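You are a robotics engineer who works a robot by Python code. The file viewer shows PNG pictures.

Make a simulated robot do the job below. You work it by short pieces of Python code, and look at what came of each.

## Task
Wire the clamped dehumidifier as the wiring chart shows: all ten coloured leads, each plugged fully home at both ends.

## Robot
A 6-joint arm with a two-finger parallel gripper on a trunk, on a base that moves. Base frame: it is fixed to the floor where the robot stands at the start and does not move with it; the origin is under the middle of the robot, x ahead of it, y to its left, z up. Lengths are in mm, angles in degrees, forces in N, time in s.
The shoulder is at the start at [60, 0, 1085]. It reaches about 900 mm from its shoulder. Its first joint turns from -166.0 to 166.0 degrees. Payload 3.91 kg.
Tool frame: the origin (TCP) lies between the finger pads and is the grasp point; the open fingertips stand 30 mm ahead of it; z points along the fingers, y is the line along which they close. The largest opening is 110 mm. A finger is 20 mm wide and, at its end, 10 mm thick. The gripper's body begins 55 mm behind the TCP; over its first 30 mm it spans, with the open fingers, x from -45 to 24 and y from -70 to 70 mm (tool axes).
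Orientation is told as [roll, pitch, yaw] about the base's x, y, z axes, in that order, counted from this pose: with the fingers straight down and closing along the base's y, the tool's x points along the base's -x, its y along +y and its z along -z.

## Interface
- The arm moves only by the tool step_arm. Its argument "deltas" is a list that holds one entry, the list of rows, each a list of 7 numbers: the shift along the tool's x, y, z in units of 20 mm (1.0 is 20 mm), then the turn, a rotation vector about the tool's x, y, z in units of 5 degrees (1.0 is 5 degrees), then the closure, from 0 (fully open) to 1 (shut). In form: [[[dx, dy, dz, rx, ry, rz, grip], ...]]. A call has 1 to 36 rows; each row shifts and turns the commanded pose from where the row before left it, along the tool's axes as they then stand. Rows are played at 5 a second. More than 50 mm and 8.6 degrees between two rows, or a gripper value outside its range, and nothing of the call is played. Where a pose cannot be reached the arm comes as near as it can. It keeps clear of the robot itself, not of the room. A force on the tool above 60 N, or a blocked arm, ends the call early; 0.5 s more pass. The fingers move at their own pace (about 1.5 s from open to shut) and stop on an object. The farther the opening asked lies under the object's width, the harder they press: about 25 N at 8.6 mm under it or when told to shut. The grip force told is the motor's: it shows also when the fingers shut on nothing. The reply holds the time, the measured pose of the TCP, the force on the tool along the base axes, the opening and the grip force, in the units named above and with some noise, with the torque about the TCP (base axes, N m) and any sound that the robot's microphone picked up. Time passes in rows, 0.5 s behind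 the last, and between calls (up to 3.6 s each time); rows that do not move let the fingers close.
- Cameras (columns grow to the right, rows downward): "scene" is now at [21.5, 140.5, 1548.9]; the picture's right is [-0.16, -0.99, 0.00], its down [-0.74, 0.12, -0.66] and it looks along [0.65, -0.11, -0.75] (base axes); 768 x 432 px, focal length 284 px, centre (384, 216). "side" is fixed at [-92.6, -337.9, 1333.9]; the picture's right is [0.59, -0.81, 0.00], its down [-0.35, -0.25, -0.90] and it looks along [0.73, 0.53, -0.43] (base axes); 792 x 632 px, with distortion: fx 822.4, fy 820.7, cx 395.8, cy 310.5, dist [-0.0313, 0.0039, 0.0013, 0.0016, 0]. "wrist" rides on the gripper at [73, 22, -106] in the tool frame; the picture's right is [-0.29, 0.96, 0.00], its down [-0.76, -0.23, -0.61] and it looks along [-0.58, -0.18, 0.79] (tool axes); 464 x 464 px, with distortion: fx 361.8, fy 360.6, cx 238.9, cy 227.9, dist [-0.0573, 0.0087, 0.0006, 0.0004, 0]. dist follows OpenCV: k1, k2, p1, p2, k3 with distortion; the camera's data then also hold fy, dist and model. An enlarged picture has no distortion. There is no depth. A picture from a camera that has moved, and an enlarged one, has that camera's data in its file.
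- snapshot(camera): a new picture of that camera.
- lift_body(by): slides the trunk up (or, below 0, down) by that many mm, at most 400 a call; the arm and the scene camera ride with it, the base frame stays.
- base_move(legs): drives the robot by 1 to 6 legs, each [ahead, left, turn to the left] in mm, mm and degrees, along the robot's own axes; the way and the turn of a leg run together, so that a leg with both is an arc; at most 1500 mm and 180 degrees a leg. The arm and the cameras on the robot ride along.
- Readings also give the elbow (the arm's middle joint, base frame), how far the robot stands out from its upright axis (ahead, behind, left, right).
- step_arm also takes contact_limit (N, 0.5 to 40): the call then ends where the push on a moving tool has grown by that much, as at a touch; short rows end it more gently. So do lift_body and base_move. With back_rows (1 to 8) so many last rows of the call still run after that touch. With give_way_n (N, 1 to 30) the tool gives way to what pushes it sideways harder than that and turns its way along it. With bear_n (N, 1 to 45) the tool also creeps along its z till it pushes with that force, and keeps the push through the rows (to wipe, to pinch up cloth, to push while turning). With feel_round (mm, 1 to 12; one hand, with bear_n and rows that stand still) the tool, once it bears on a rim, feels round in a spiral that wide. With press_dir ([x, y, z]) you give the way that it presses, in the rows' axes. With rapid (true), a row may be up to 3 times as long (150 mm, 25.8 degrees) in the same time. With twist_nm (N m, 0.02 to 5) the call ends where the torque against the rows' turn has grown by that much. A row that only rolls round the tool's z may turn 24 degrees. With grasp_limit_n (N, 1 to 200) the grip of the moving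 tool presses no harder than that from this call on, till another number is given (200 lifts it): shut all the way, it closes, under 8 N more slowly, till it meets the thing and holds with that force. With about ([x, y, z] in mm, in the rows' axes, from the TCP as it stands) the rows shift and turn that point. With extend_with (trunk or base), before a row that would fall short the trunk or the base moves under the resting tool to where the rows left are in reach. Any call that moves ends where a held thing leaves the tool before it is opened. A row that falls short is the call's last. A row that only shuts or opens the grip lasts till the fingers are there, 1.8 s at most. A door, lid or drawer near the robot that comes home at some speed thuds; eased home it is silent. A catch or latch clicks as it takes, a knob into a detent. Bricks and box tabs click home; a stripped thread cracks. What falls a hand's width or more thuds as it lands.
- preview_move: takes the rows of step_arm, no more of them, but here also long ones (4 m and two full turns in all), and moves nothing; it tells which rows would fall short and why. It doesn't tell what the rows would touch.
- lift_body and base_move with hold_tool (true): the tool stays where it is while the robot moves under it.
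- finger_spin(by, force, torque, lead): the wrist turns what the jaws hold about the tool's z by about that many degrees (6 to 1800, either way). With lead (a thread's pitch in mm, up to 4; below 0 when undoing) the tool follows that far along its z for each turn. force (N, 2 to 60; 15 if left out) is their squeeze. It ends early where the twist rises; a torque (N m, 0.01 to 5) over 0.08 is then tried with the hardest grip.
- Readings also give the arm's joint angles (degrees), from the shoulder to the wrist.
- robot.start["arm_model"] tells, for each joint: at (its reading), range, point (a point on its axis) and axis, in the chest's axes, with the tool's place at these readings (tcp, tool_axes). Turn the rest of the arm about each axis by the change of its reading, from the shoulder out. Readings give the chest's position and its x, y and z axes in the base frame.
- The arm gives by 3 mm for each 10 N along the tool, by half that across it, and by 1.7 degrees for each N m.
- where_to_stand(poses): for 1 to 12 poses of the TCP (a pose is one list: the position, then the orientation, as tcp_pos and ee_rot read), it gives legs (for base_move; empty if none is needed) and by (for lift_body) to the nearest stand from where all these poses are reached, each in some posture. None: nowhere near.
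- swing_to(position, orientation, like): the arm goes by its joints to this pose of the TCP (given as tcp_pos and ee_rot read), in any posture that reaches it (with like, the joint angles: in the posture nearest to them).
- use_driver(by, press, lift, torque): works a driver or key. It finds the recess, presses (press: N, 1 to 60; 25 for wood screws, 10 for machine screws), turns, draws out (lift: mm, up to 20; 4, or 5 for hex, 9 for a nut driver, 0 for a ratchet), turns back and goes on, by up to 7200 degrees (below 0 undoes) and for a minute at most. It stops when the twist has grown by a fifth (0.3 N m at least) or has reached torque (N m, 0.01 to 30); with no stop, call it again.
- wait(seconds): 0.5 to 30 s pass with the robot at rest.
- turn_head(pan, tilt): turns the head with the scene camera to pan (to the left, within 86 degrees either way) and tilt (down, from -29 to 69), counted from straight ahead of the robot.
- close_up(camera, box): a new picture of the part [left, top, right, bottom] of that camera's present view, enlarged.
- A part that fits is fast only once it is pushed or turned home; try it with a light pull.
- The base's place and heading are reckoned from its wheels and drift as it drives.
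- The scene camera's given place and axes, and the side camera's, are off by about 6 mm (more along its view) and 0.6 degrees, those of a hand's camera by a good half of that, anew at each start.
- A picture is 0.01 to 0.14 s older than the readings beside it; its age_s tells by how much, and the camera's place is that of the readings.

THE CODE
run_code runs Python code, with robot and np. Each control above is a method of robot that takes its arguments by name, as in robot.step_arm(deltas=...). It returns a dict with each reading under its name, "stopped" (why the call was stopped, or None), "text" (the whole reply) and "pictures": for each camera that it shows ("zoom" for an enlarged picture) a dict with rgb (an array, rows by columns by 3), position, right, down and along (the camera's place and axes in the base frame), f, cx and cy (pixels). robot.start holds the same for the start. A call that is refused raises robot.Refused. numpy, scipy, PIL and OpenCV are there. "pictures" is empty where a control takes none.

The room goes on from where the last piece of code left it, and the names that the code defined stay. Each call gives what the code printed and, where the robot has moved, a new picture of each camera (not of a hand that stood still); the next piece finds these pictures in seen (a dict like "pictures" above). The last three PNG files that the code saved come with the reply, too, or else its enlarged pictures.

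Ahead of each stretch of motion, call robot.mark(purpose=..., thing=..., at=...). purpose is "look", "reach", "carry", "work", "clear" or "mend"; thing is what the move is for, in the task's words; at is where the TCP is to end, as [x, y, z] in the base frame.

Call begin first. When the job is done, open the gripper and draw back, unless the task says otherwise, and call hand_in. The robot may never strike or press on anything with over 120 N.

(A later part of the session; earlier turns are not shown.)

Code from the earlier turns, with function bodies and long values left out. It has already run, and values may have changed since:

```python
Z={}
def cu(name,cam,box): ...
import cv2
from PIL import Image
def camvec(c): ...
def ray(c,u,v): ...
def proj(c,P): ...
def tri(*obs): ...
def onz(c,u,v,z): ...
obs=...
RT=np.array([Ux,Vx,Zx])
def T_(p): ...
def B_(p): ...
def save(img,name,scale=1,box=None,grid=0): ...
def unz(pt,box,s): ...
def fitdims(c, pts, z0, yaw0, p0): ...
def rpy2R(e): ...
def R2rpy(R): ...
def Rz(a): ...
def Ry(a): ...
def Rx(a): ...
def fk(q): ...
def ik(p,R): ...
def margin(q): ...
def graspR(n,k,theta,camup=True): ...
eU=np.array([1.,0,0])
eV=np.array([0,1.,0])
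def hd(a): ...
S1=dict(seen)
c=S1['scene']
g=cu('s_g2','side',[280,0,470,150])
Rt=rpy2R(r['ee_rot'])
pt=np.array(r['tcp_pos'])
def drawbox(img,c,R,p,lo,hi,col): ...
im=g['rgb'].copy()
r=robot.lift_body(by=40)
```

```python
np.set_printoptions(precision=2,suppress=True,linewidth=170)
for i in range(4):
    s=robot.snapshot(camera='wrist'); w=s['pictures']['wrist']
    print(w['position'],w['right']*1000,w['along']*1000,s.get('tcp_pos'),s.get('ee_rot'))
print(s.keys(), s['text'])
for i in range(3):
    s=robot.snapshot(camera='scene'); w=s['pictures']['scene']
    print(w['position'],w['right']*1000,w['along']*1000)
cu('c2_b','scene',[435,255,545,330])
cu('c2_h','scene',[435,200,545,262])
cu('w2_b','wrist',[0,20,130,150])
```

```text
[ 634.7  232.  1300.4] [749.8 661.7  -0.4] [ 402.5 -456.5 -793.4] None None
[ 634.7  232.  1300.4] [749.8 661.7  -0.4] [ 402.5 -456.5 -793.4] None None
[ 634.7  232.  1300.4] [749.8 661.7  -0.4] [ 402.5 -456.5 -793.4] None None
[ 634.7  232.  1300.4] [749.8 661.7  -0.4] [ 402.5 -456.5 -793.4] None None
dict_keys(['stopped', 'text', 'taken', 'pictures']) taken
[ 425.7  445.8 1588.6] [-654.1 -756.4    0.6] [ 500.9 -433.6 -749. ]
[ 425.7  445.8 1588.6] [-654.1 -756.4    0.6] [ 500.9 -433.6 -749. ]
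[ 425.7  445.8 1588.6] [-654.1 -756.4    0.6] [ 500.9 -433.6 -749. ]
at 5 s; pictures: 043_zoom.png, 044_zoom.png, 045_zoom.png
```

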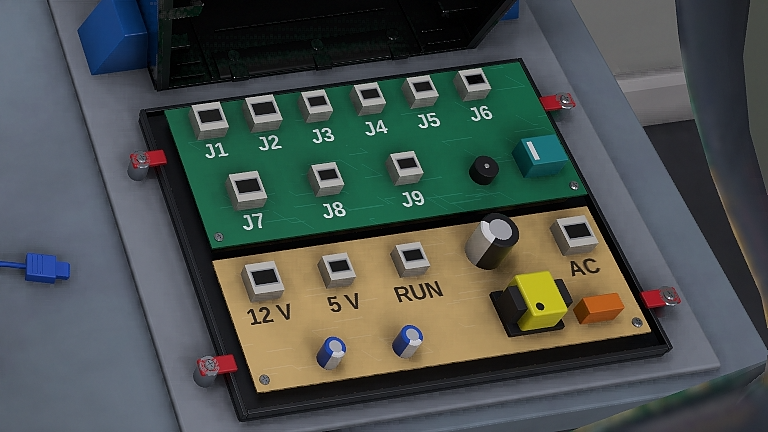

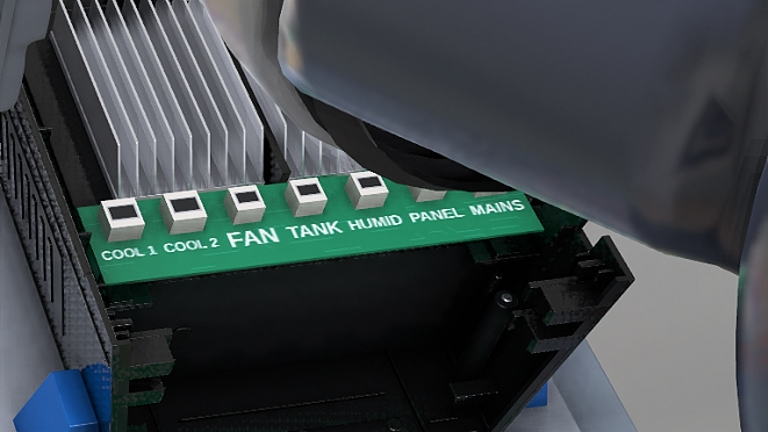

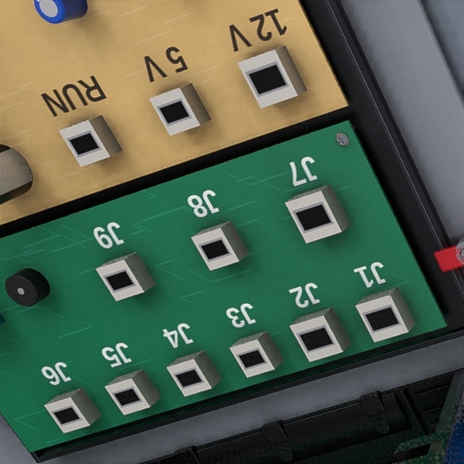

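```python
lib=r'''
import numpy as np, cv2, pickle
from PIL import Image
from scipy.optimize import least_squares
from scipy.spatial.transform import Rotation as Rot
from scipy import ndimage as ndi
def rv(v): return Rot.from_rotvec(np.radians(v)).as_matrix()
CAL={'side':np.zeros(6),'scene':np.zeros(6),'wrist':np.zeros(6),'st0':np.zeros(4),'st1':np.zeros(4)}
def tcam(c,cal=None):
    """corrected camera in the table frame"""
    cal=cal or CAL
    p,R=camvec(c); d=cal[c['cam']]
    p=p+R.T@d[:3]; R=rv(d[3:]).T@R
    p=RT@p; R=R@RT.T
    st=c.get('stand')
    if c['cam']!='side' and st in cal:
        e=cal[st]; Q=Rz(e[3]); o=np.array([520,300,0.]); p=Q@(p-o)+o+e[:3]; R=R@Q.T
    o={k:c[k] for k in ('f','cx','cy','fy','dist','rgb','cam') if k in c}
    o.update(position=p,right=R[0],down=R[1],along=R[2]); return o
def rectify(c,P,half,res,A=None,Bv=None):
    A=eU if A is None else A; Bv=eV if Bv is None else Bv
    g=np.arange(-half*res,half*res+1)/res
    aa,bb=np.meshgrid(g,g,indexing='ij')
    pts=P[None,:]-aa.reshape(-1,1)*A-bb.reshape(-1,1)*Bv
    uv=proj(c,pts).reshape(len(g),len(g),2).astype(np.float32)
    return cv2.remap(c['rgb'],uv[...,0],uv[...,1],cv2.INTER_CUBIC)
def sockcentre(c,P,big,search=4):
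    res=8; half=8+search
    uv=proj(c,P)[0]; h,w=c['rgb'].shape[:2]
    if not(8<uv[0]<w-8 and 8<uv[1]<h-8): return None
    im=rectify(c,P,half,res).astype(np.float32).mean(2)
    n=im.shape[0]//2
    a,b=(int(6.6*res),int(6.4*res)) if big else (int(5.8*res),int(5.1*res))
    ha,hb=(3.9,5.6) if big else (3.15,4.35)
    ii,jj=np.meshgrid(np.arange(-a,a+1)/res,np.arange(-b,b+1)/res,indexing='ij')
    tp=cv2.GaussianBlur(((abs(ii)>ha)|(abs(jj)>hb)).astype(np.float32),(0,0),3)
    m=cv2.matchTemplate(im,tp,cv2.TM_CCOEFF_NORMED)
    i,j=np.unravel_index(m.argmax(),m.shape); sc=m.max(); i+=a; j+=b
    def cost(x):
        I=ndi.map_coordinates(im,[x[0]+ii*res,x[1]+jj*res],order=1,mode='nearest'); return (I-I[::-1,::-1]).ravel()/50
    r=least_squares(cost,[float(i),float(j)],diff_step=None,x_scale=1,loss='soft_l1',jac=lambda x:np.stack([(cost(x+[.5,0])-cost(x-[.5,0])),(cost(x+[0,.5])-cost(x-[0,.5]))],1))
    Q=P-(r.x[0]-n)/res*eU-(r.x[1]-n)/res*eV
    return proj(c,Q)[0],float(sc),Q
'''
open('lib1.py','w').write(lib); exec(lib)
for k,c in Z.items():
    c['cam']={'s':'side','c':'scene','w':'wrist'}[k[0]]
    c['stand']={'_':'st0','1':'st1','2':'cur'}[k[1]]
STAND='cur'
def cu(name,cam,box):
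    r=robot.close_up(camera=cam,box=[float(b) for b in box]); c=r['pictures']['zoom']; c['cam']=cam; c['stand']=STAND
    if name: Z[name]=c
    return c
cu('w2_h','wrist',[0,165,150,260]); cu('s_h1','side',[575,315,707,420]); cu('s_h2','side',[620,345,752,450]); cu('s_b3','side',[475,410,607,515])
SK={k:T_(tri(*[(Z[n],u,v) for n,u,v in o])[0]) for k,o in obs.items() if k in 'J1 J2 J3 J4 J5 J6 J7 J8 J9 12V 5V RUN AC MAINS PANEL'.split()}
for k,(u,v) in dict(COOL1=(174,76),COOL2=(247,126),FAN=(325,180),TANK=(404,236),HUMID=(490,296)).items(): SK[k]=T_(onz(Z['s_h'],u,v,922))
BIG={'J1','J2','J7','12V','AC','COOL1','COOL2','MAINS'}
man={'c2_b':dict(J1=(210,114),J6=(475,79),AC=(578,230),**{'12V':(264,276)}),'c2_h':dict(COOL1=(121,212),HUMID=(369,182)),'w2_b':dict(J1=(381,317),J6=(66,415),**{'12V':(267,79)}),
'c1_b':dict(J1=(268,214),J6=(440,193),AC=(507,286),COOL1=(241,50),**{'12V':(305,314)}),'w1_b':dict(J1=(281,358),J6=(39,425),**{'12V':(192,187)}),'w_h':dict(MAINS=(87,218),HUMID=(219,241))}
PO=[(n,k,np.array([u,v],float)) for k,o in obs.items() if k in SK for n,u,v in o]+[(n,k,np.array(uv,float)) for n,d in man.items() for k,uv in d.items()]
PO+=[('s_h',k,np.array(uv,float)) for k,uv in dict(COOL1=(174,76),COOL2=(247,126),FAN=(325,180),TANK=(404,236),HUMID=(490,296)).items()]
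def bundle(PO,PTS,sig=0.25,extra=None):
    names=sorted({k for _,k,_ in PO}); keys=list(CAL)
    pri={'side':[5,5,8,.6,.6,.6],'scene':[5,5,8,.6,.6,.6],'wrist':[2.5,2.5,4,.35,.35,.35]}
    x0=np.concatenate([CAL[k] for k in keys]+[PTS[k] for k in names])
    def unp(x):
        i=0;cal={}
        for k in keys: cal[k]=x[i:i+len(CAL[k])]; i+=len(CAL[k])
        return cal,{k:x[i+3*j:i+3*j+3] for j,k in enumerate(names)}
    by={}
    for n,k,uv in PO: by.setdefault(n,[]).append((k,uv))
    def f(x,show=False):
        cal,P=unp(x); out=[]
        for n,l in by.items():
            c=tcam(Z[n],cal); X=np.array([P[k] for k,_ in l]); e=(proj(c,X)-np.array([uv for _,uv in l]))*(((X-c['position'])@c['along'])/c['f'])[:,None]
            if show: print(n,len(l),'rms %.2f'%np.sqrt((e**2).mean()),'max %.2f'%abs(e).max(),l[abs(e).max(1).argmax()][0])
            out.append(e.ravel()/sig)
        for k in keys: out.append(cal[k]/np.array(pri.get(k,[10,10,.5,1])))
        for grp in (['J%d'%i for i in range(1,10)],['12V','5V','RUN','AC'],['COOL1','COOL2','FAN','TANK','HUMID','PANEL','MAINS']):
            zz=np.array([P[k][2] for k in grp if k in P]); 
            if len(zz): out.append((zz-zz.mean())/0.1)
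        if extra: out.append(extra(cal,P))
        return np.concatenate(out)
    r=least_squares(f,x0,loss='soft_l1',f_scale=2)
    cal,P=unp(r.x); f(r.x,True); CAL.update(cal); PTS.update(P)
    for k in keys: print(k,CAL[k])
bundle(PO,SK,0.4)
PO=[]
for n in ['s_b1','s_b2','s_b3','s_h1','s_h2','c_b2','c_hs','w_b','w_h','c1_b','w1_b','c2_b','c2_h','w2_b','w2_h']:
    c=tcam(Z[n]); l=[]
    for k,P in SK.items():
        o=sockcentre(c,P,k in BIG)
        if o and o[1]>0.72 and np.linalg.norm(o[2]-P)<3: PO.append((n,k,o[0])); l.append(k)
    print(n,l)
bundle(PO,SK,0.15)
for k in SK: print(k,SK[k])
```

```text
s_b1 9 rms 0.20 max 0.40 J2
c_b2 13 rms 0.32 max 0.65 AC
w_b 13 rms 0.38 max 1.19 J1
s_b2 4 rms 0.37 max 0.84 AC
s_h 7 rms 0.23 max 0.42 MAINS
c_b 2 rms 0.91 max 1.46 MAINS
c2_b 4 rms 0.35 max 0.71 AC
c2_h 2 rms 0.25 max 0.45 HUMID
w2_b 3 rms 0.50 max 0.85 J1
c1_b 5 rms 0.42 max 0.97 J1
w1_b 3 rms 0.51 max 0.95 J1
w_h 2 rms 0.28 max 0.38 MAINS
side [-3.83  2.94  7.81  0.52  0.56  0.6 ]
scene [ 0.47  0.89  2.13  0.25 -0.39 -0.2 ]
wrist [-0.35  1.52 -1.2  -0.   -0.06 -0.67]
st0 [ 2.71 -3.16  0.28 -1.16]
st1 [ 1.55  0.11 -0.27  0.1 ]
s_b1 ['J1', 'J2', 'J3', 'J7', 'J8', 'J9', '12V', '5V', 'RUN']
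s_b2 ['J4', 'J5', 'J6', 'J9', 'AC']
s_b3 ['J1', 'J2', 'J3', 'J4', 'J5', 'J6', 'J7', 'J8', 'J9', 'RUN']
s_h1 ['PANEL', 'COOL1', 'COOL2', 'FAN', 'TANK', 'HUMID']
s_h2 ['MAINS', 'PANEL', 'FAN', 'TANK', 'HUMID']
c_b2 ['J1', 'J2', 'J3', 'J4', 'J5', 'J6', 'J7', 'J8', 'J9', '12V', '5V', 'RUN', 'AC']
c_hs ['J1', 'J2', 'J3', 'J4', 'J5', 'J6', 'J7', 'J8', 'J9', '12V', '5V', 'PANEL']
w_b ['J1', 'J2', 'J3', 'J4', 'J5', 'J6', 'J7', 'J8', 'J9', '12V', '5V', 'RUN', 'AC']
w_h ['MAINS', 'PANEL', 'HUMID']
c1_b ['J1', 'J2', 'J3', 'J4', 'J5', 'J6', 'J7', 'J8', 'J9', '12V', '5V', 'RUN', 'AC', 'COOL1', 'COOL2']
w1_b ['J1', 'J2', 'J3', 'J4', 'J5', 'J6', 'J7', 'J8', 'J9', '12V', '5V', 'RUN']
c2_b ['J1', 'J2', 'J3', 'J4', 'J5', 'J6', 'J7', 'J8', 'J9', '12V', '5V', 'RUN', 'AC']
c2_h ['COOL1', 'COOL2', 'FAN', 'TANK', 'HUMID']
w2_b ['J1', 'J2', 'J3', 'J4', 'J5', 'J6', 'J7', 'J8', 'J9', '12V', '5V', 'RUN']
w2_h ['MAINS', 'PANEL', 'COOL1', 'TANK', 'HUMID']
s_b1 9 rms 0.03 max 0.05 J8
s_b2 5 rms 0.04 max 0.07 AC
s_b3 10 rms 0.04 max 0.09 J6
s_h1 6 rms 0.05 max 0.12 COOL1
s_h2 5 rms 0.04 max 0.08 MAINS
c_b2 13 rms 0.09 max 0.21 AC
c_hs 12 rms 0.12 max 0.49 PANEL
w_b 13 rms 0.09 max 0.17 J6
w_h 3 rms 0.13 max 0.18 PANEL
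c1_b 15 rms 0.20 max 0.33 AC
w1_b 12 rms 0.37 max 0.73 J1
c2_b 13 rms 0.16 max 0.43 AC
c2_h 5 rms 0.23 max 0.37 COOL1
w2_b 12 rms 0.15 max 0.25 J8
w2_h 5 rms 0.25 max 0.48 COOL1
side [-0.74  2.4   3.46  0.24  0.46  0.61]
scene [ 0.2  -3.9   2.75 -0.11 -0.42 -0.33]
wrist [ 0.51  0.63  0.37 -0.03 -0.04 -0.92]
st0 [ 2.43 -6.04  0.22 -1.1 ]
st1 [ 1.79 -1.19 -2.57 -0.07]
J1 [528.09 304.82 835.8 ]
J2 [527.5  275.87 835.83]
J3 [526.88 246.86 835.79]
J4 [526.31 217.9  835.8 ]
J5 [525.71 188.96 835.79]
J6 [525.11 160.01 835.8 ]
J7 [487.11 299.71 835.78]
J8 [486.22 257.73 835.73]
J9 [485.36 215.81 835.73]
12V [442.44 306.68 829.61]
5V [441.63 268.7  829.58]
RUN [440.85 230.78 829.53]
AC [438.95 145.02 829.52]
MAINS [631.29 139.1  917.82]
PANEL [631.91 166.88 917.8 ]
COOL1 [634.7  306.69 917.79]
COOL2 [634.2  278.69 917.79]
FAN [633.68 250.64 917.85]
TANK [633.05 222.75 917.78]
HUMID [632.48 194.85 917.83]
at 5 s; pictures: 047_zoom.png, 048_zoom.png, 049_zoom.png
```

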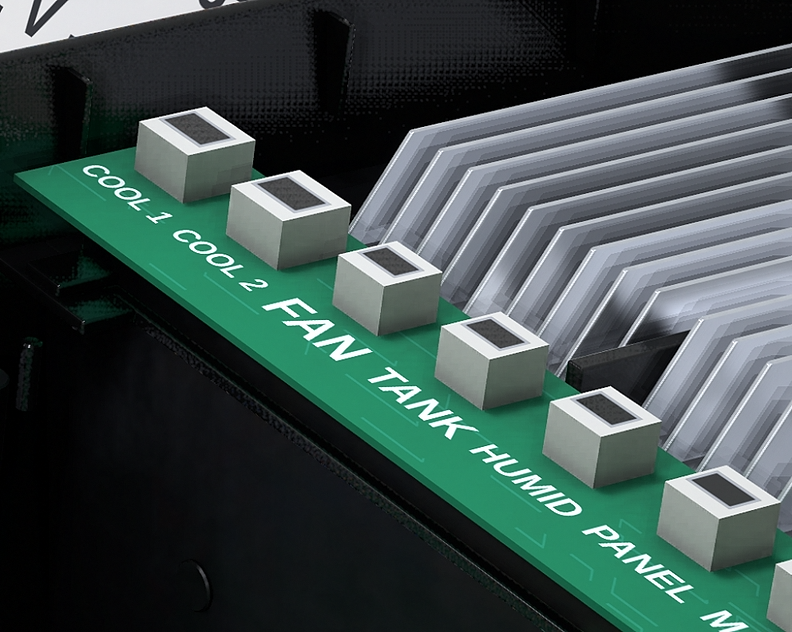

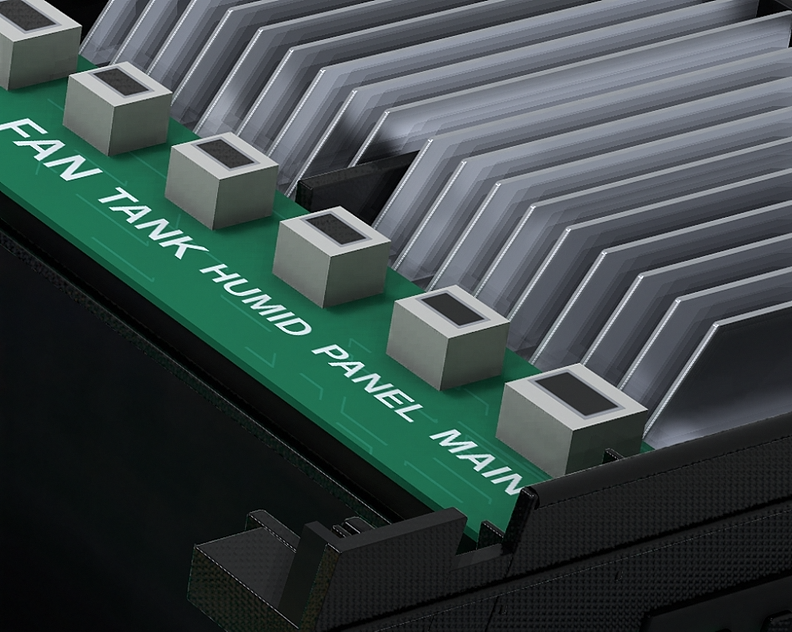

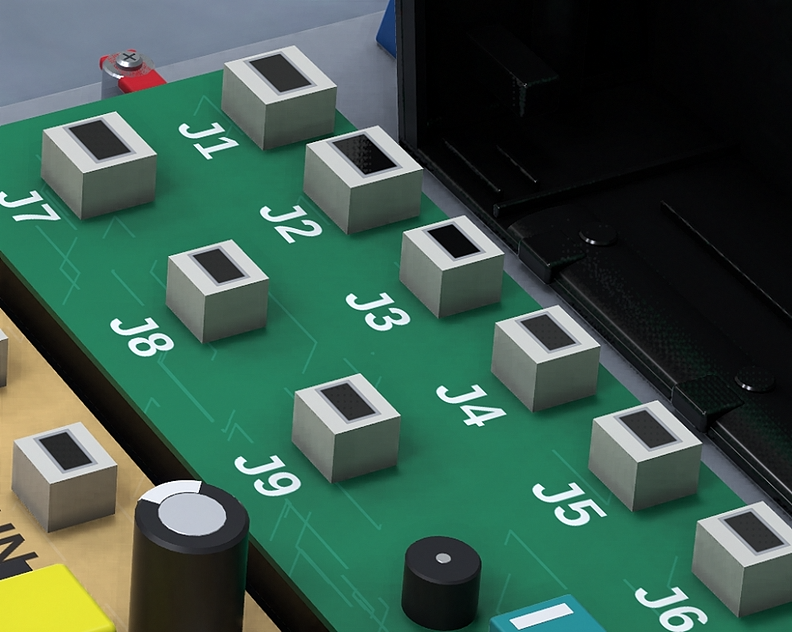

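```python
L_=[]
for i in range(6):
    r=robot.wait(seconds=0.5); w=robot.snapshot(camera='wrist')['pictures']['wrist']
    Rt=rpy2R(r['ee_rot']); print(r['tcp_pos'],r['ee_rot'],w['position'],w['along']*1000,Rt.T@(w['position']-np.array(r['tcp_pos'])),r['ft_force'],r['chest position'],r['joint angles'])
    L_.append((r,w))
```

```text
[684.8, 175.5, 1196.6] [-0.2, 0.0, -31.6] [ 634.6  232.  1300.7] [ 402.8 -456.7 -793.2] [  72.36   21.45 -104.18] [-0.3, 0.2, 0.0] [334.8, 338.5, 1124.9] [-7.9, 4.9, 0.0, 95.2, 0.0, 79.8, 7.9]
[684.8, 175.5, 1196.6] [-0.2, 0.0, -31.6] [ 634.6  232.  1300.7] [ 402.8 -456.7 -793.2] [  72.36   21.45 -104.18] [0.0, 0.2, -0.3] [334.8, 338.5, 1124.9] [-7.9, 4.9, 0.0, 95.2, 0.0, 79.8, 7.9]
[684.8, 175.4, 1196.6] [-0.2, 0.0, -31.6] [ 634.6  232.  1300.7] [ 402.8 -456.6 -793.2] [  72.41   21.54 -104.18] [0.6, 0.9, 0.2] [334.8, 338.5, 1124.9] [-7.9, 4.9, 0.0, 95.2, 0.0, 79.8, 7.9]
[684.8, 175.4, 1196.6] [-0.2, 0.0, -31.6] [ 634.6  232.  1300.7] [ 402.8 -456.6 -793.2] [  72.41   21.54 -104.18] [0.1, -0.1, 0.4] [334.9, 338.5, 1124.9] [-7.9, 4.9, 0.0, 95.2, 0.0, 79.8, 7.9]
[684.8, 175.4, 1196.6] [-0.2, 0.0, -31.6] [ 634.6  232.  1300.7] [ 402.8 -456.7 -793.2] [  72.41   21.54 -104.18] [0.0, -0.3, -0.1] [334.9, 338.5, 1124.9] [-7.9, 4.9, 0.0, 95.2, 0.0, 79.8, 7.9]
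[684.8, 175.4, 1196.6] [-0.2, 0.0, -31.6] [ 634.6  232.  1300.7] [ 402.8 -456.6 -793.2] [  72.41   21.54 -104.18] [-0.8, 0.5, 0.7] [334.9, 338.5, 1124.9] [-7.9, 4.9, 0.0, 95.2, 0.0, 79.8, 7.9]
at 8 s; pictures: scene, wrist, side
```

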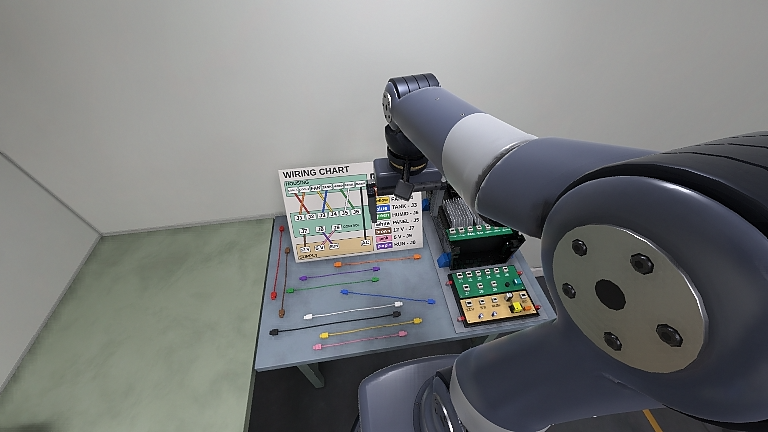

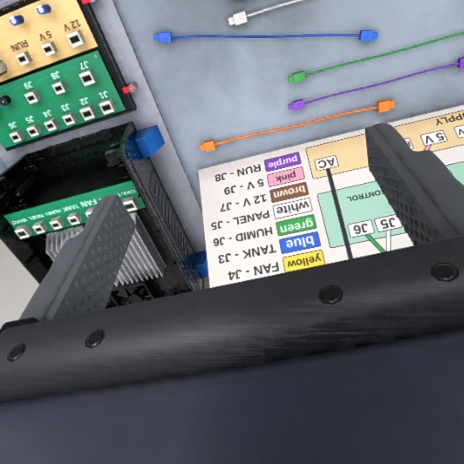

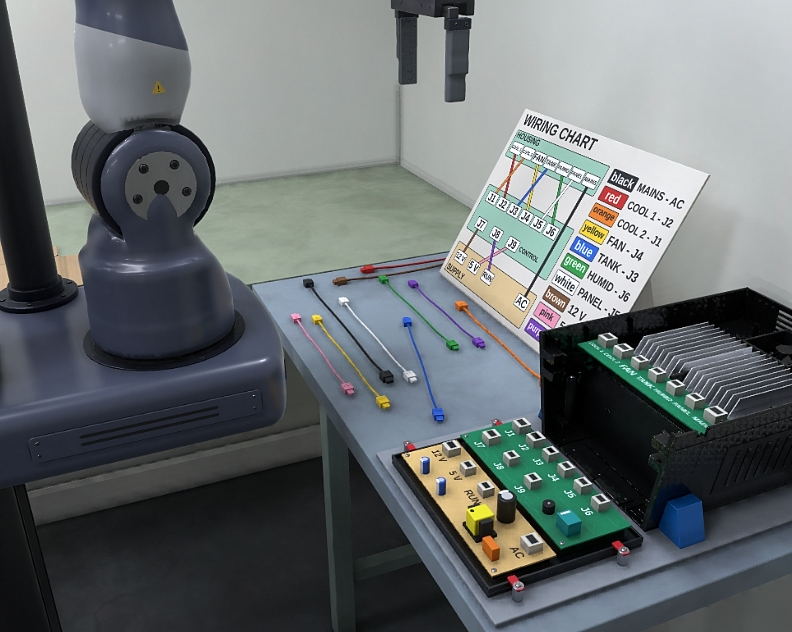

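```python
lib=r'''
def boxpoly(lo,hi):
    V=np.array([[x,y,z] for x in (lo[0],hi[0]) for y in (lo[1],hi[1]) for z in (lo[2],hi[2])],float)
    return V
from scipy.spatial import ConvexHull
def poly(V):
    h=ConvexHull(V); eq=[]
    for e in h.equations:
        if not any(np.allclose(e,f,atol=1e-6) for f in eq): eq.append(e)
    eq=np.array(eq); on=np.abs(V@eq[:,:3].T+eq[:,3])<1e-5; E=[]
    for i in range(len(V)):
        for j in range(i+1,len(V)):
            f=np.where(on[i]&on[j])[0]
            if len(f)==2: E.append((i,j,f[0],f[1]))
    return dict(V=V,eq=eq,E=E)
def plugV(d):
    L,W,H,l,w,h=d; ch=0.8; cl=1.2
    b=boxpoly((-L,-W/2,-H/2),(0,W/2,H/2))
    n=np.array([[x,sy*(w/2-e),sz*(h/2-e)] for x,e in ((0,0),(l-cl,0),(l,ch)) for sy in(-1,1) for sz in(-1,1)])
    return [b,n]
def plugmodel(d): return [poly(v) for v in plugV(d)]
def hit(eq,X,C,eps=0.15):
    """segments X->C crossing convex eq (all in the same frame)"""
    D=C-X; a=X@eq[:,:3].T+eq[:,3]+eps; b=D@eq[:,:3].T
    with np.errstate(divide='ignore',invalid='ignore'): t=-a/b
    lo=np.where(b<0,t,-np.inf).max(1); hi=np.where(b>0,t,np.inf).min(1)
    return (np.maximum(lo,0)<np.minimum(hi,1))&~((np.abs(b)<1e-12)&(a>0)).any(1)
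def samples(M,R,p,c,occ=(),step=0.6,skip=None):
    C=R.T@(c['position']-p); out=[]
    for mi,m in enumerate(M):
        V,eq=m['V'],m['eq']; fr=(eq[:,:3]@C+eq[:,3])/np.linalg.norm(C)
        for i,j,f,g in m['E']:
            if max(fr[f],fr[g])<0.02: continue
            sil=min(fr[f],fr[g])<0.0
            if not sil and eq[f,:3]@eq[g,:3]>0.3: continue
            if not sil and min(fr[f],fr[g])<0.1: continue
            ln=np.linalg.norm(V[j]-V[i])
            if ln<2: continue
            for t in np.arange(0.7,ln-0.69,step)/ln: out.append((mi,i,j,t,1. if sil else .6))
    A=np.array(out); mi,i,j=A[:,:3].T.astype(int); t=A[:,3:4]
    Vs=np.concatenate([m['V'] for m in M]); off=np.cumsum([0]+[len(m['V']) for m in M])[mi]
    i=i+off; j=j+off; X=Vs[i]*(1-t)+Vs[j]*t
    ok=np.ones(len(X),bool)
    for k,m in enumerate(M): ok&=~(hit(m['eq'],X,C)&(mi!=k))
    Xw=X@R.T+p
    for (m,Ro,po) in occ: ok&=~hit(m['eq'],(Xw-po)@Ro,(c['position']-po)@Ro,eps=-0.5)
    if skip: ok&=~skip(X,Xw)
    uv=proj(c,Xw); h,w=c['rgb'].shape[:2]; ok&=(uv[:,0]>3)&(uv[:,0]<w-4)&(uv[:,1]>3)&(uv[:,1]<h-4)
    return i[ok],j[ok],t[ok],A[ok,4]
def prep(c):
    if 'F' not in c: c['F']=cv2.GaussianBlur(np.sqrt(c['rgb'].astype(np.float32)+6)*16,(0,0),0.7)
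    return c['F']
def search(c,X,D,rng):
    uv=proj(c,X); tg=proj(c,X+D*0.1)-uv; tg/=np.linalg.norm(tg,axis=1)[:,None]+1e-9; nr=np.stack([-tg[:,1],tg[:,0]],1)
    sc=c['f']/((X-c['position'])@c['along']); s0=float(np.median(sc)); n=max(4,int(rng*s0*2)); s=np.arange(-n-2,n+3)*0.5
    F=prep(c); I=0
    for o in (-.25,0,.25):
        Q=(uv[:,None,:]+nr[:,None,:]*s[None,:,None]+tg[:,None,:]*o*s0).astype(np.float32)
        I=I+cv2.remap(F,Q[...,0],Q[...,1],cv2.INTER_LINEAR,borderMode=cv2.BORDER_REPLICATE)/3
    G=np.linalg.norm(I[:,4:]-I[:,:-4],axis=2); s=s[2:-2]
    Wt=np.sqrt(G)*np.exp(-.5*(s/(n*.5*.8))**2); pk=np.zeros_like(G,bool); pk[:,1:-1]=(G[:,1:-1]>=G[:,2:])&(G[:,1:-1]>=G[:,:-2])
    k=np.clip((Wt*pk).argmax(1),1,len(s)-2); r=np.arange(len(k)); a,b,d=G[r,k-1],G[r,k],G[r,k+1]
    off=s[k]+0.5*np.clip(0.5*(a-d)/np.minimum(a-2*b+d,-1e-6),-.5,.5)
    w=np.clip((b-4)/14,0,1)*pk[r,k]
    return uv+nr*off[:,None],nr,w,sc,np.abs(off)/sc
def edgefit(views,state,x0,prior=None,rngs=(2.5,1.8,1.2,.8,.5,.4),skip=None):
    """views: [(cam,occ)], state(x,vi)->(R,p,dims)"""
    x=np.array(x0,float)
    for rng in rngs:
        data=[]
        for vi,(c,occ) in enumerate(views):
            R,p,d=state(x,vi); M=plugmodel(d); i,j,t,w0=samples(M,R,p,c,occ,skip=skip)
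            if len(i)<3: continue
            Vs=np.concatenate(plugV(d))@R.T+p; X=Vs[i]*(1-t)+Vs[j]*t; D=Vs[j]-Vs[i]; D/=np.linalg.norm(D,axis=1)[:,None]
            q,nr,w,sc,e=search(c,X,D,rng); data.append((vi,c,i,j,t,q,nr,w*w0,sc,e,w0))
        def f(x):
            out=[]
            for vi,c,i,j,t,q,nr,w,sc,e,w0 in data:
                R,p,d=state(x,vi); Vs=np.concatenate(plugV(d))@R.T+p; X=Vs[i]*(1-t)+Vs[j]*t
                out.append(np.sqrt(w)*((proj(c,X)-q)*nr).sum(1)/sc/(0.25*rng+0.05))
            if prior is not None: out.append(prior(x))
            return np.concatenate(out)
        x=least_squares(f,x,loss='cauchy',max_nfev=12,diff_step=None).x
    score=[float((w*np.exp(-.5*(e/.22)**2)).sum()/w0.sum()) for *_,w,sc,e,w0 in data]
    return x,score
def overlay(c,R,p,d,occ=(),size=380,half=17,col=(0,255,255),more=None):
    ctr=p-R[:,0]*4; uv=proj(c,ctr)[0]; sc=c['f']/((ctr-c['position'])@c['along']); k=size/(2*half*sc)
    A=np.array([[k,0,size/2-k*uv[0]],[0,k,size/2-k*uv[1]]]); im=cv2.warpAffine(c['rgb'],A,(size,size),flags=cv2.INTER_CUBIC)
    im=(255*(im/255.)**0.75).astype(np.uint8)
    i,j,t,w=samples(plugmodel(d),R,p,c,occ,step=.7); Vs=np.concatenate(plugV(d))@R.T+p; X=Vs[i]*(1-t)+Vs[j]*t
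    for q in proj(c,X)@A[:,:2].T+A[:,2]: cv2.circle(im,tuple(np.round(q*16).astype(int)),14,col,-1,cv2.LINE_AA,4)
    if more is not None:
        for q in proj(c,more)@A[:,:2].T+A[:,2]: cv2.circle(im,tuple(np.round(q*16).astype(int)),14,(255,0,255),-1,cv2.LINE_AA,4)
    return im
def sheet(ims,name,n=4):
    while len(ims)%n and len(ims)>n: ims=ims+[ims[0]*0]
    Image.fromarray(np.concatenate([np.concatenate(ims[i:i+n],1) for i in range(0,len(ims),n)],0)).save(name)
FULL={}
def aim(cam,P,half=25,name=None):
    """close-up around table-frame point P"""
    c=dict(robot.snapshot(camera=cam)['pictures'][cam]); c['cam']=cam; c['stand']=STAND; FULL[cam]=c; t=tcam(c)
    h,w=c['rgb'].shape[:2]; uv=proj(t,P)[0]; sc=t['f']/((P-t['position'])@t['along'])
    hh=max(half*sc,h/12.); hw=hh*w/h
    u=np.clip(uv[0],hw,w-hw); v=np.clip(uv[1],hh,h-hh)
    return tcam(cu(name,cam,[u-hw,v-hh,u+hw,v+hh]))
'''
open('lib2.py','w').write(lib); exec(lib)
SM=np.array([15,11.6,7.6,7.1,7.5,4.4]); LG=np.array([15,13.5,9.2,7.1,9.8,5.8])
c=tcam(Z['c1_l'])
pix=dict(redB=(165,46,0),redA=(142,245,180),brownB=(183,112,0),brownA=(168,298,180),orangeB=(347,154,90),orangeA=(595,131,-90),purpleB=(238,194,90),purpleA=(466,166,-90),greenB=(196,232,90),greenA=(463,198,-90),blueB=(370,236,75),blueA=(642,264,-105),whiteB=(255,310,90),whiteA=(538,272,-90),blackB=(148,355,90),blackA=(532,302,-90),yellowB=(307,366,90),yellowA=(599,322,-90),pinkB=(286,400,90),pinkA=(552,360,-90))
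big=lambda k:k[:-1] in('red','orange','brown','black')
PL={}; ims=[]; ZT=799.
for k,(u,v,a) in pix.items():
    d=(LG if big(k) else SM); P=onz(c,u,v,ZT+d[2])+hd(a)*7.5; P[2]=ZT+d[2]/2
    cs=aim('scene',P,name='p_c_'+k)
    st=lambda x,vi:(Rz(x[2]),np.array([x[0],x[1],ZT+d[2]/2]),d)
    best=max([edgefit([(cs,())],st,[P[0]+du,P[1]+dv,a]) for du,dv in((0,0),(2,0),(-2,0),(0,2),(0,-2))],key=lambda o:o[1][0])
    PL[k]=best[0]; print(k,best); ims.append(overlay(cs,*st(best[0],0),size=240))
sheet(ims,'a.png',5)
```

```text
redB (array([834.37, 851.08,  -1.41]), [0.6174801536902492])
redA (array([567.2 , 858.56, 178.06]), [0.6700316703069609])
brownB (array([735.32, 826.67,  -0.76]), [0.5583458108710423])
brownA (array([507.85, 831.64, 178.16]), [0.6341263994505371])
orangeB (array([646.36, 668.86,  86.79]), [0.555742568366278])
orangeA (array([631.83, 402.2 , -93.28]), [0.563175811658192])
purpleB (array([616.39, 778.13,  88.89]), [0.6918252127479866])
purpleA (array([610.88, 540.86, -91.75]), [0.7395575959359396])
greenB (array([580.47, 816.42,  89.05]), [0.6727610257345532])
greenA (array([574.25, 549.26, -91.67]), [0.7067255552517843])
blueB (array([550.6 , 655.55,  73.74]), [0.7137947900347387])
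blueA (array([ 474.34,  399.17, -107.02]), [0.7493161857554239])
whiteB (array([490.13, 762.08,  88.64]), [0.6594770166827721])
whiteA (array([484.23, 495.16, -91.26]), [0.6888600017967429])
blackB (array([463.04, 853.02,  87.66]), [0.5758685502416339])
blackA (array([455.7 , 506.07, -90.95]), [0.5787202805785618])
yellowB (array([431.33, 719.56,  88.99]), [0.638966852079161])
yellowA (array([427.67, 452.38, -90.89]), [0.6555085439759117])
pinkB (array([404.6 , 737.56,  88.51]), [0.6255061350191112])
pinkA (array([400.11, 500.66, -91.08]), [0.7083455253800858])
at 8 s; pictures: a.png
```

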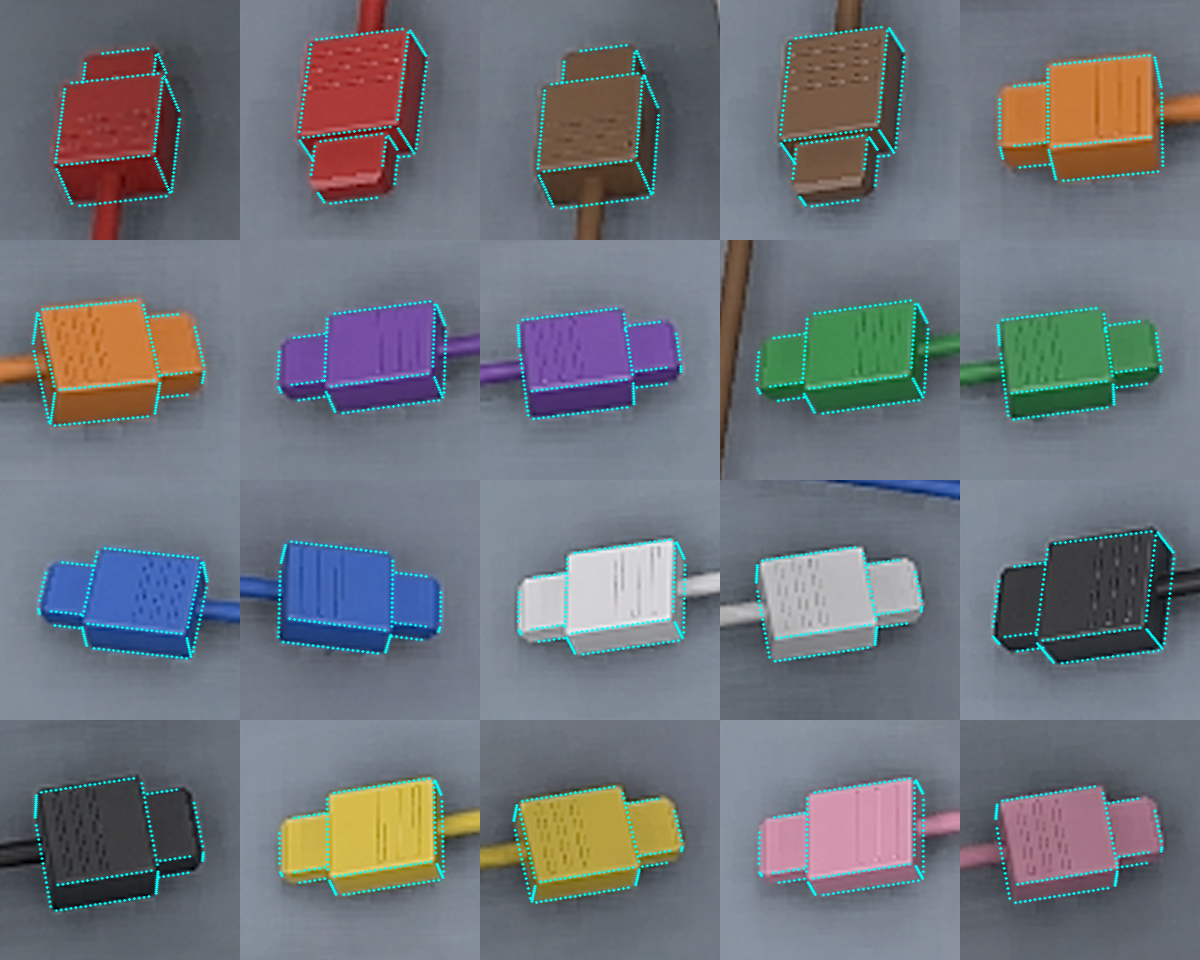

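```python
PP={}; PO2=[]; VW={}
for k,x in PL.items():
    d=(LG if big(k) else SM); P=np.array([x[0],x[1],ZT+d[2]/2]); PP[k]=P.copy()
    PO2.append(('p_c_'+k,k,proj(tcam(Z['p_c_'+k]),P)[0])); VW[k]=['p_c_'+k]
    for cam in ('side','wrist'):
        if cam=='side' and k in('redB','brownB','orangeA'): continue
        if cam=='wrist' and k not in('blueA','blueB','whiteA','greenA','purpleA','orangeA','orangeB'): continue
        nm='p_%s_%s'%(cam[0],k); cs=aim(cam,P,name=nm)
        st=lambda y,vi:(Rz(x[2]),P+y[0]*cs['right']+y[1]*cs['down'],d)
        best=max([edgefit([(cs,())],st,[du,dv],rngs=(2.5,1.5,.8,.4)) for du in(-3,0,3) for dv in(-3,0,3)],key=lambda o:o[1][0])
        print(k,cam,best[0],round(best[1][0],2))
        if best[1][0]>.4: PO2.append((nm,k,proj(cs,st(best[0],0)[1])[0])); VW[k].append(nm)
PO2=[o for o in PO2 if len(VW[o[1]])>1]
ALL={**SK,**PP}
def flat(cal,P):
    zz=np.array([P[k][2]-(LG if big(k) else SM)[2]/2 for k in PP if k in P]); return (zz-zz.mean())/0.15
import io,contextlib
def quiet(fn,*a,**k):
    b=io.StringIO()
    with contextlib.redirect_stdout(b): fn(*a,**k)
    print('\n'.join(l for l in b.getvalue().split('\n') if not(l.startswith('p_') and float(l.split()[3])<0.3)))
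quiet(bundle,PO+PO2,ALL,0.15,flat)
for k in ALL: print(k,ALL[k],end='; ')
```

```text
redA side [0.79 0.66] 0.74
brownA side [0.78 0.86] 0.75
orangeB side [0.58 0.64] 0.72
orangeB wrist [-1.65 -0.36] 0.62
orangeA wrist [-0.64 -0.1 ] 0.7
purpleB side [0.72 0.75] 0.78
purpleA side [0.81 0.98] 0.85
purpleA wrist [-1.03 -0.09] 0.7
greenB side [0.67 0.83] 0.78
greenA side [0.85 1.08] 0.84
greenA wrist [-1.4   0.19] 0.77
blueB side [0.7  1.01] 0.78
blueB wrist [-1.7  0.4] 0.63
blueA side [0.79 1.31] 0.89
blueA wrist [-0.24  0.57] 0.65
whiteB side [0.78 1.05] 0.77
whiteA side [0.9  1.33] 0.89
whiteA wrist [-0.55  0.71] 0.69
blackB side [0.67 1.02] 0.59
blackA side [0.94 1.23] 0.8
yellowB side [0.75 1.25] 0.78
yellowA side [0.92 1.51] 0.87
pinkB side [0.77 1.27] 0.78
pinkA side [1.   1.61] 0.89
s_b1 9 rms 0.04 max 0.07 J1
s_b2 5 rms 0.04 max 0.08 J6
s_b3 10 rms 0.04 max 0.10 J6
s_h1 6 rms 0.04 max 0.12 COOL1
s_h2 5 rms 0.04 max 0.10 MAINS
c_b2 13 rms 0.13 max 0.35 AC
c_hs 12 rms 0.13 max 0.45 PANEL
w_b 13 rms 0.10 max 0.14 J6
w_h 3 rms 0.15 max 0.20 MAINS
c1_b 15 rms 0.19 max 0.37 AC
w1_b 12 rms 0.39 max 0.75 J1
c2_b 13 rms 0.18 max 0.35 AC
c2_h 5 rms 0.20 max 0.30 COOL1
w2_b 12 rms 0.17 max 0.22 J8
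w2_h 5 rms 0.28 max 0.43 PANEL
side [-1.15  2.79  0.23  0.12  0.44  0.75]
scene [-1.51 -1.45  1.81 -0.07 -0.36 -0.34]
wrist [ 0.54  1.21  0.76  0.18  0.02 -0.83]
st0 [ 1.35 -6.82  0.62 -1.11]
st1 [ 1.43 -0.94 -2.5  -0.07]

J1 [527.7  304.74 832.44]; J2 [527.09 275.67 832.47]; J3 [526.44 246.52 832.44]; J4 [525.85 217.43 832.44]; J5 [525.23 188.35 832.43]; J6 [524.62 159.28 832.42]; J7 [486.51 299.66 832.46]; J8 [485.59 257.48 832.41]; J9 [484.71 215.37 832.42]; 12V [441.58 306.7  826.38]; 5V [440.75 268.54 826.35]; RUN [439.95 230.46 826.32]; AC [438.02 144.27 826.31]; MAINS [631.51 138.15 914.64]; PANEL [632.15 166.06 914.63]; COOL1 [634.94 306.47 914.61]; COOL2 [634.42 278.35 914.61]; FAN [633.88 250.15 914.67]; TANK [633.25 222.14 914.61]; HUMID [632.71 194.14 914.67]; redB [834.37 851.08 803.6 ]; redA [567.85 860.84 798.69]; brownB [735.32 826.67 803.6 ]; brownA [508.16 833.82 798.68]; orangeB [647.07 670.   798.71]; orangeA [632.46 401.91 798.7 ]; purpleB [617.24 779.98 797.82]; purpleA [611.52 541.32 797.84]; greenB [581.11 818.48 797.83]; greenA [574.7  549.63 797.86]; blueB [550.99 656.62 797.86]; blueA [474.24 398.99 797.91]; whiteB [490.33 763.92 797.84]; whiteA [484.32 495.48 797.82]; blackB [463.06 855.32 798.68]; blackA [455.69 506.59 798.66]; yellowB [431.17 721.22 797.84]; yellowA [427.47 452.58 797.8 ]; pinkB [404.3  739.33 797.86]; pinkA [399.8  501.12 797.76];
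at 8 s; pictures: 146_zoom.png, 148_zoom.png, 150_zoom.png
```

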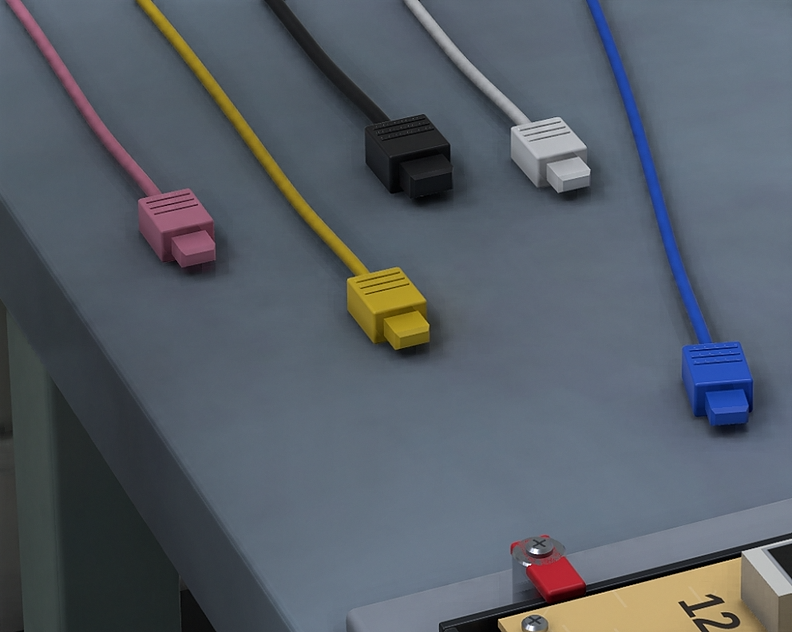

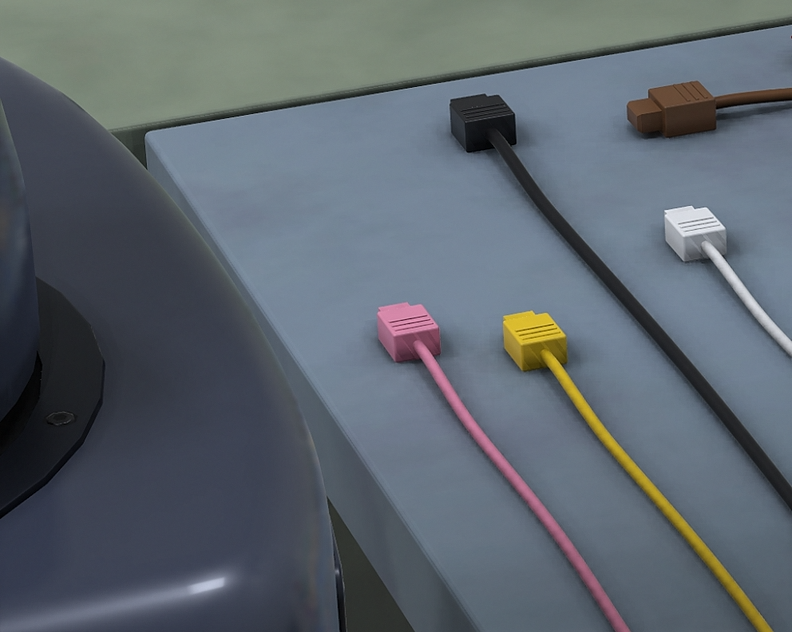

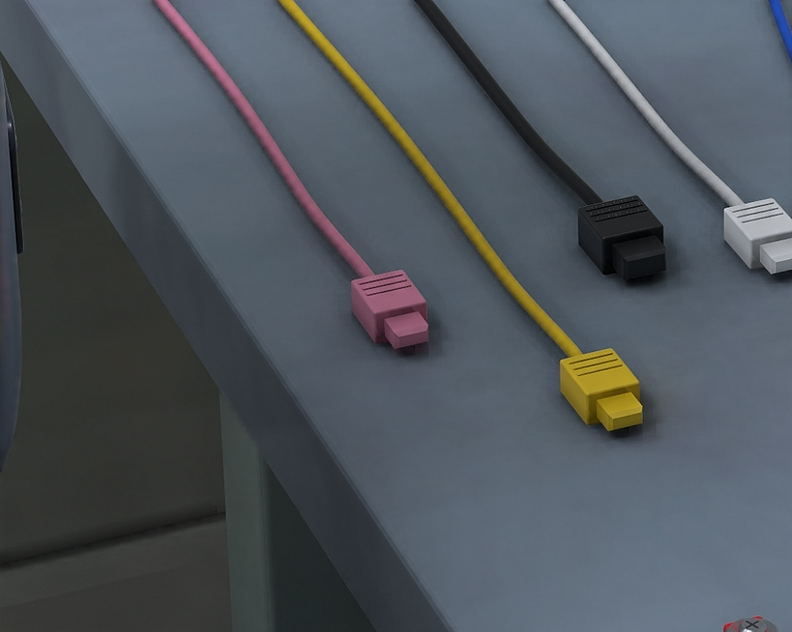

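```python
def flat2(cal,P):
    n=lambda a,b:np.linalg.norm(P[a]-P[b])
    return np.concatenate([flat(cal,P),[(n('J1','J6')-145)/.03,(n('COOL1','MAINS')-168)/.03,(n('J7','J9')-84)/.03,(n('12V','RUN')-76)/.03]])
quiet(bundle,PO+PO2,ALL,0.15,flat2)
for k in ('J1','J6','COOL1','MAINS','blueB','pinkA','redA'): print(k,ALL[k],end='; ')
w=robot.snapshot(camera='wrist')['pictures']['wrist']
pc,Rc=camvec(w); Rt=rpy2R(r['ee_rot']); print(); print(Rc@Rt, Rt.T@(pc-np.array(r['tcp_pos'])))
RCT=Rc@Rt  # rows: camera axes in the tool frame
def toolcam(c,pos=(73,22,-106),Rm=None):
    Rm=RCT if Rm is None else Rm
    o={k:c[k] for k in ('f','cx','cy','fy','dist','rgb') if k in c}; o.update(position=np.array(pos,float),right=Rm[0],down=Rm[1],along=Rm[2]); return o
ims=[]
for nm,bx,s in (('w2_fL',[50,180,170,300],-1),('w2_fR',[344,110,464,230],1)):
    c=toolcam(cu(nm,'wrist',bx)); im=(255*(c['rgb']/255.)**.6).astype(np.uint8)
    drawbox(im,c,np.eye(3),np.zeros(3),(-10,s*55,0),(10,s*65,30),(0,255,0)); ims.append(cv2.resize(im,None,fx=1.5,fy=1.5,interpolation=cv2.INTER_CUBIC))
sheet(ims,'a.png')
c=tcam(cu('s_f3','side',[370,10,490,110])); im=(255*(c['rgb']/255.)**.6).astype(np.uint8)
for s in(-1,1): drawbox(im,c,RT@Rt,T_(r['tcp_pos']),(-10,s*55,0),(10,s*65,30),(0,255,0))
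Image.fromarray(im).save('b.png')
```

```text
s_b1 9 rms 0.04 max 0.06 J1
s_b2 5 rms 0.04 max 0.07 J6
s_b3 10 rms 0.03 max 0.09 J6
s_h1 6 rms 0.06 max 0.20 COOL1
s_h2 5 rms 0.03 max 0.07 FAN
c_b2 13 rms 0.13 max 0.36 AC
c_hs 12 rms 0.13 max 0.44 PANEL
w_b 13 rms 0.10 max 0.14 J4
w_h 3 rms 0.16 max 0.21 MAINS
c1_b 15 rms 0.19 max 0.37 AC
w1_b 12 rms 0.38 max 0.73 J1
c2_b 13 rms 0.19 max 0.37 AC
c2_h 5 rms 0.20 max 0.32 COOL1
w2_b 12 rms 0.17 max 0.22 J8
w2_h 5 rms 0.28 max 0.43 TANK
side [-1.18  1.67  2.51  0.12  0.44  0.75]
scene [-1.28 -1.52  3.09 -0.07 -0.34 -0.34]
wrist [ 0.26  1.08  0.72  0.16  0.02 -0.83]
st0 [ 1.81 -5.91  0.7  -1.12]
st1 [ 1.62 -1.04 -2.44 -0.07]

J1 [527.37 305.05 833.95]; J6 [524.3  160.08 833.93]; COOL1 [634.25 306.86 915.87]; MAINS [630.84 138.9  915.9 ]; blueB [550.6  655.84 799.46]; pinkA [399.88 500.85 799.37]; redA [567.41 859.4  800.29]; 
[[-0.29  0.96 -0.  ]
 [-0.76 -0.23 -0.61]
 [-0.58 -0.18  0.79]] [  72.41   21.54 -104.18]
at 8 s; pictures: a.png, b.png
```

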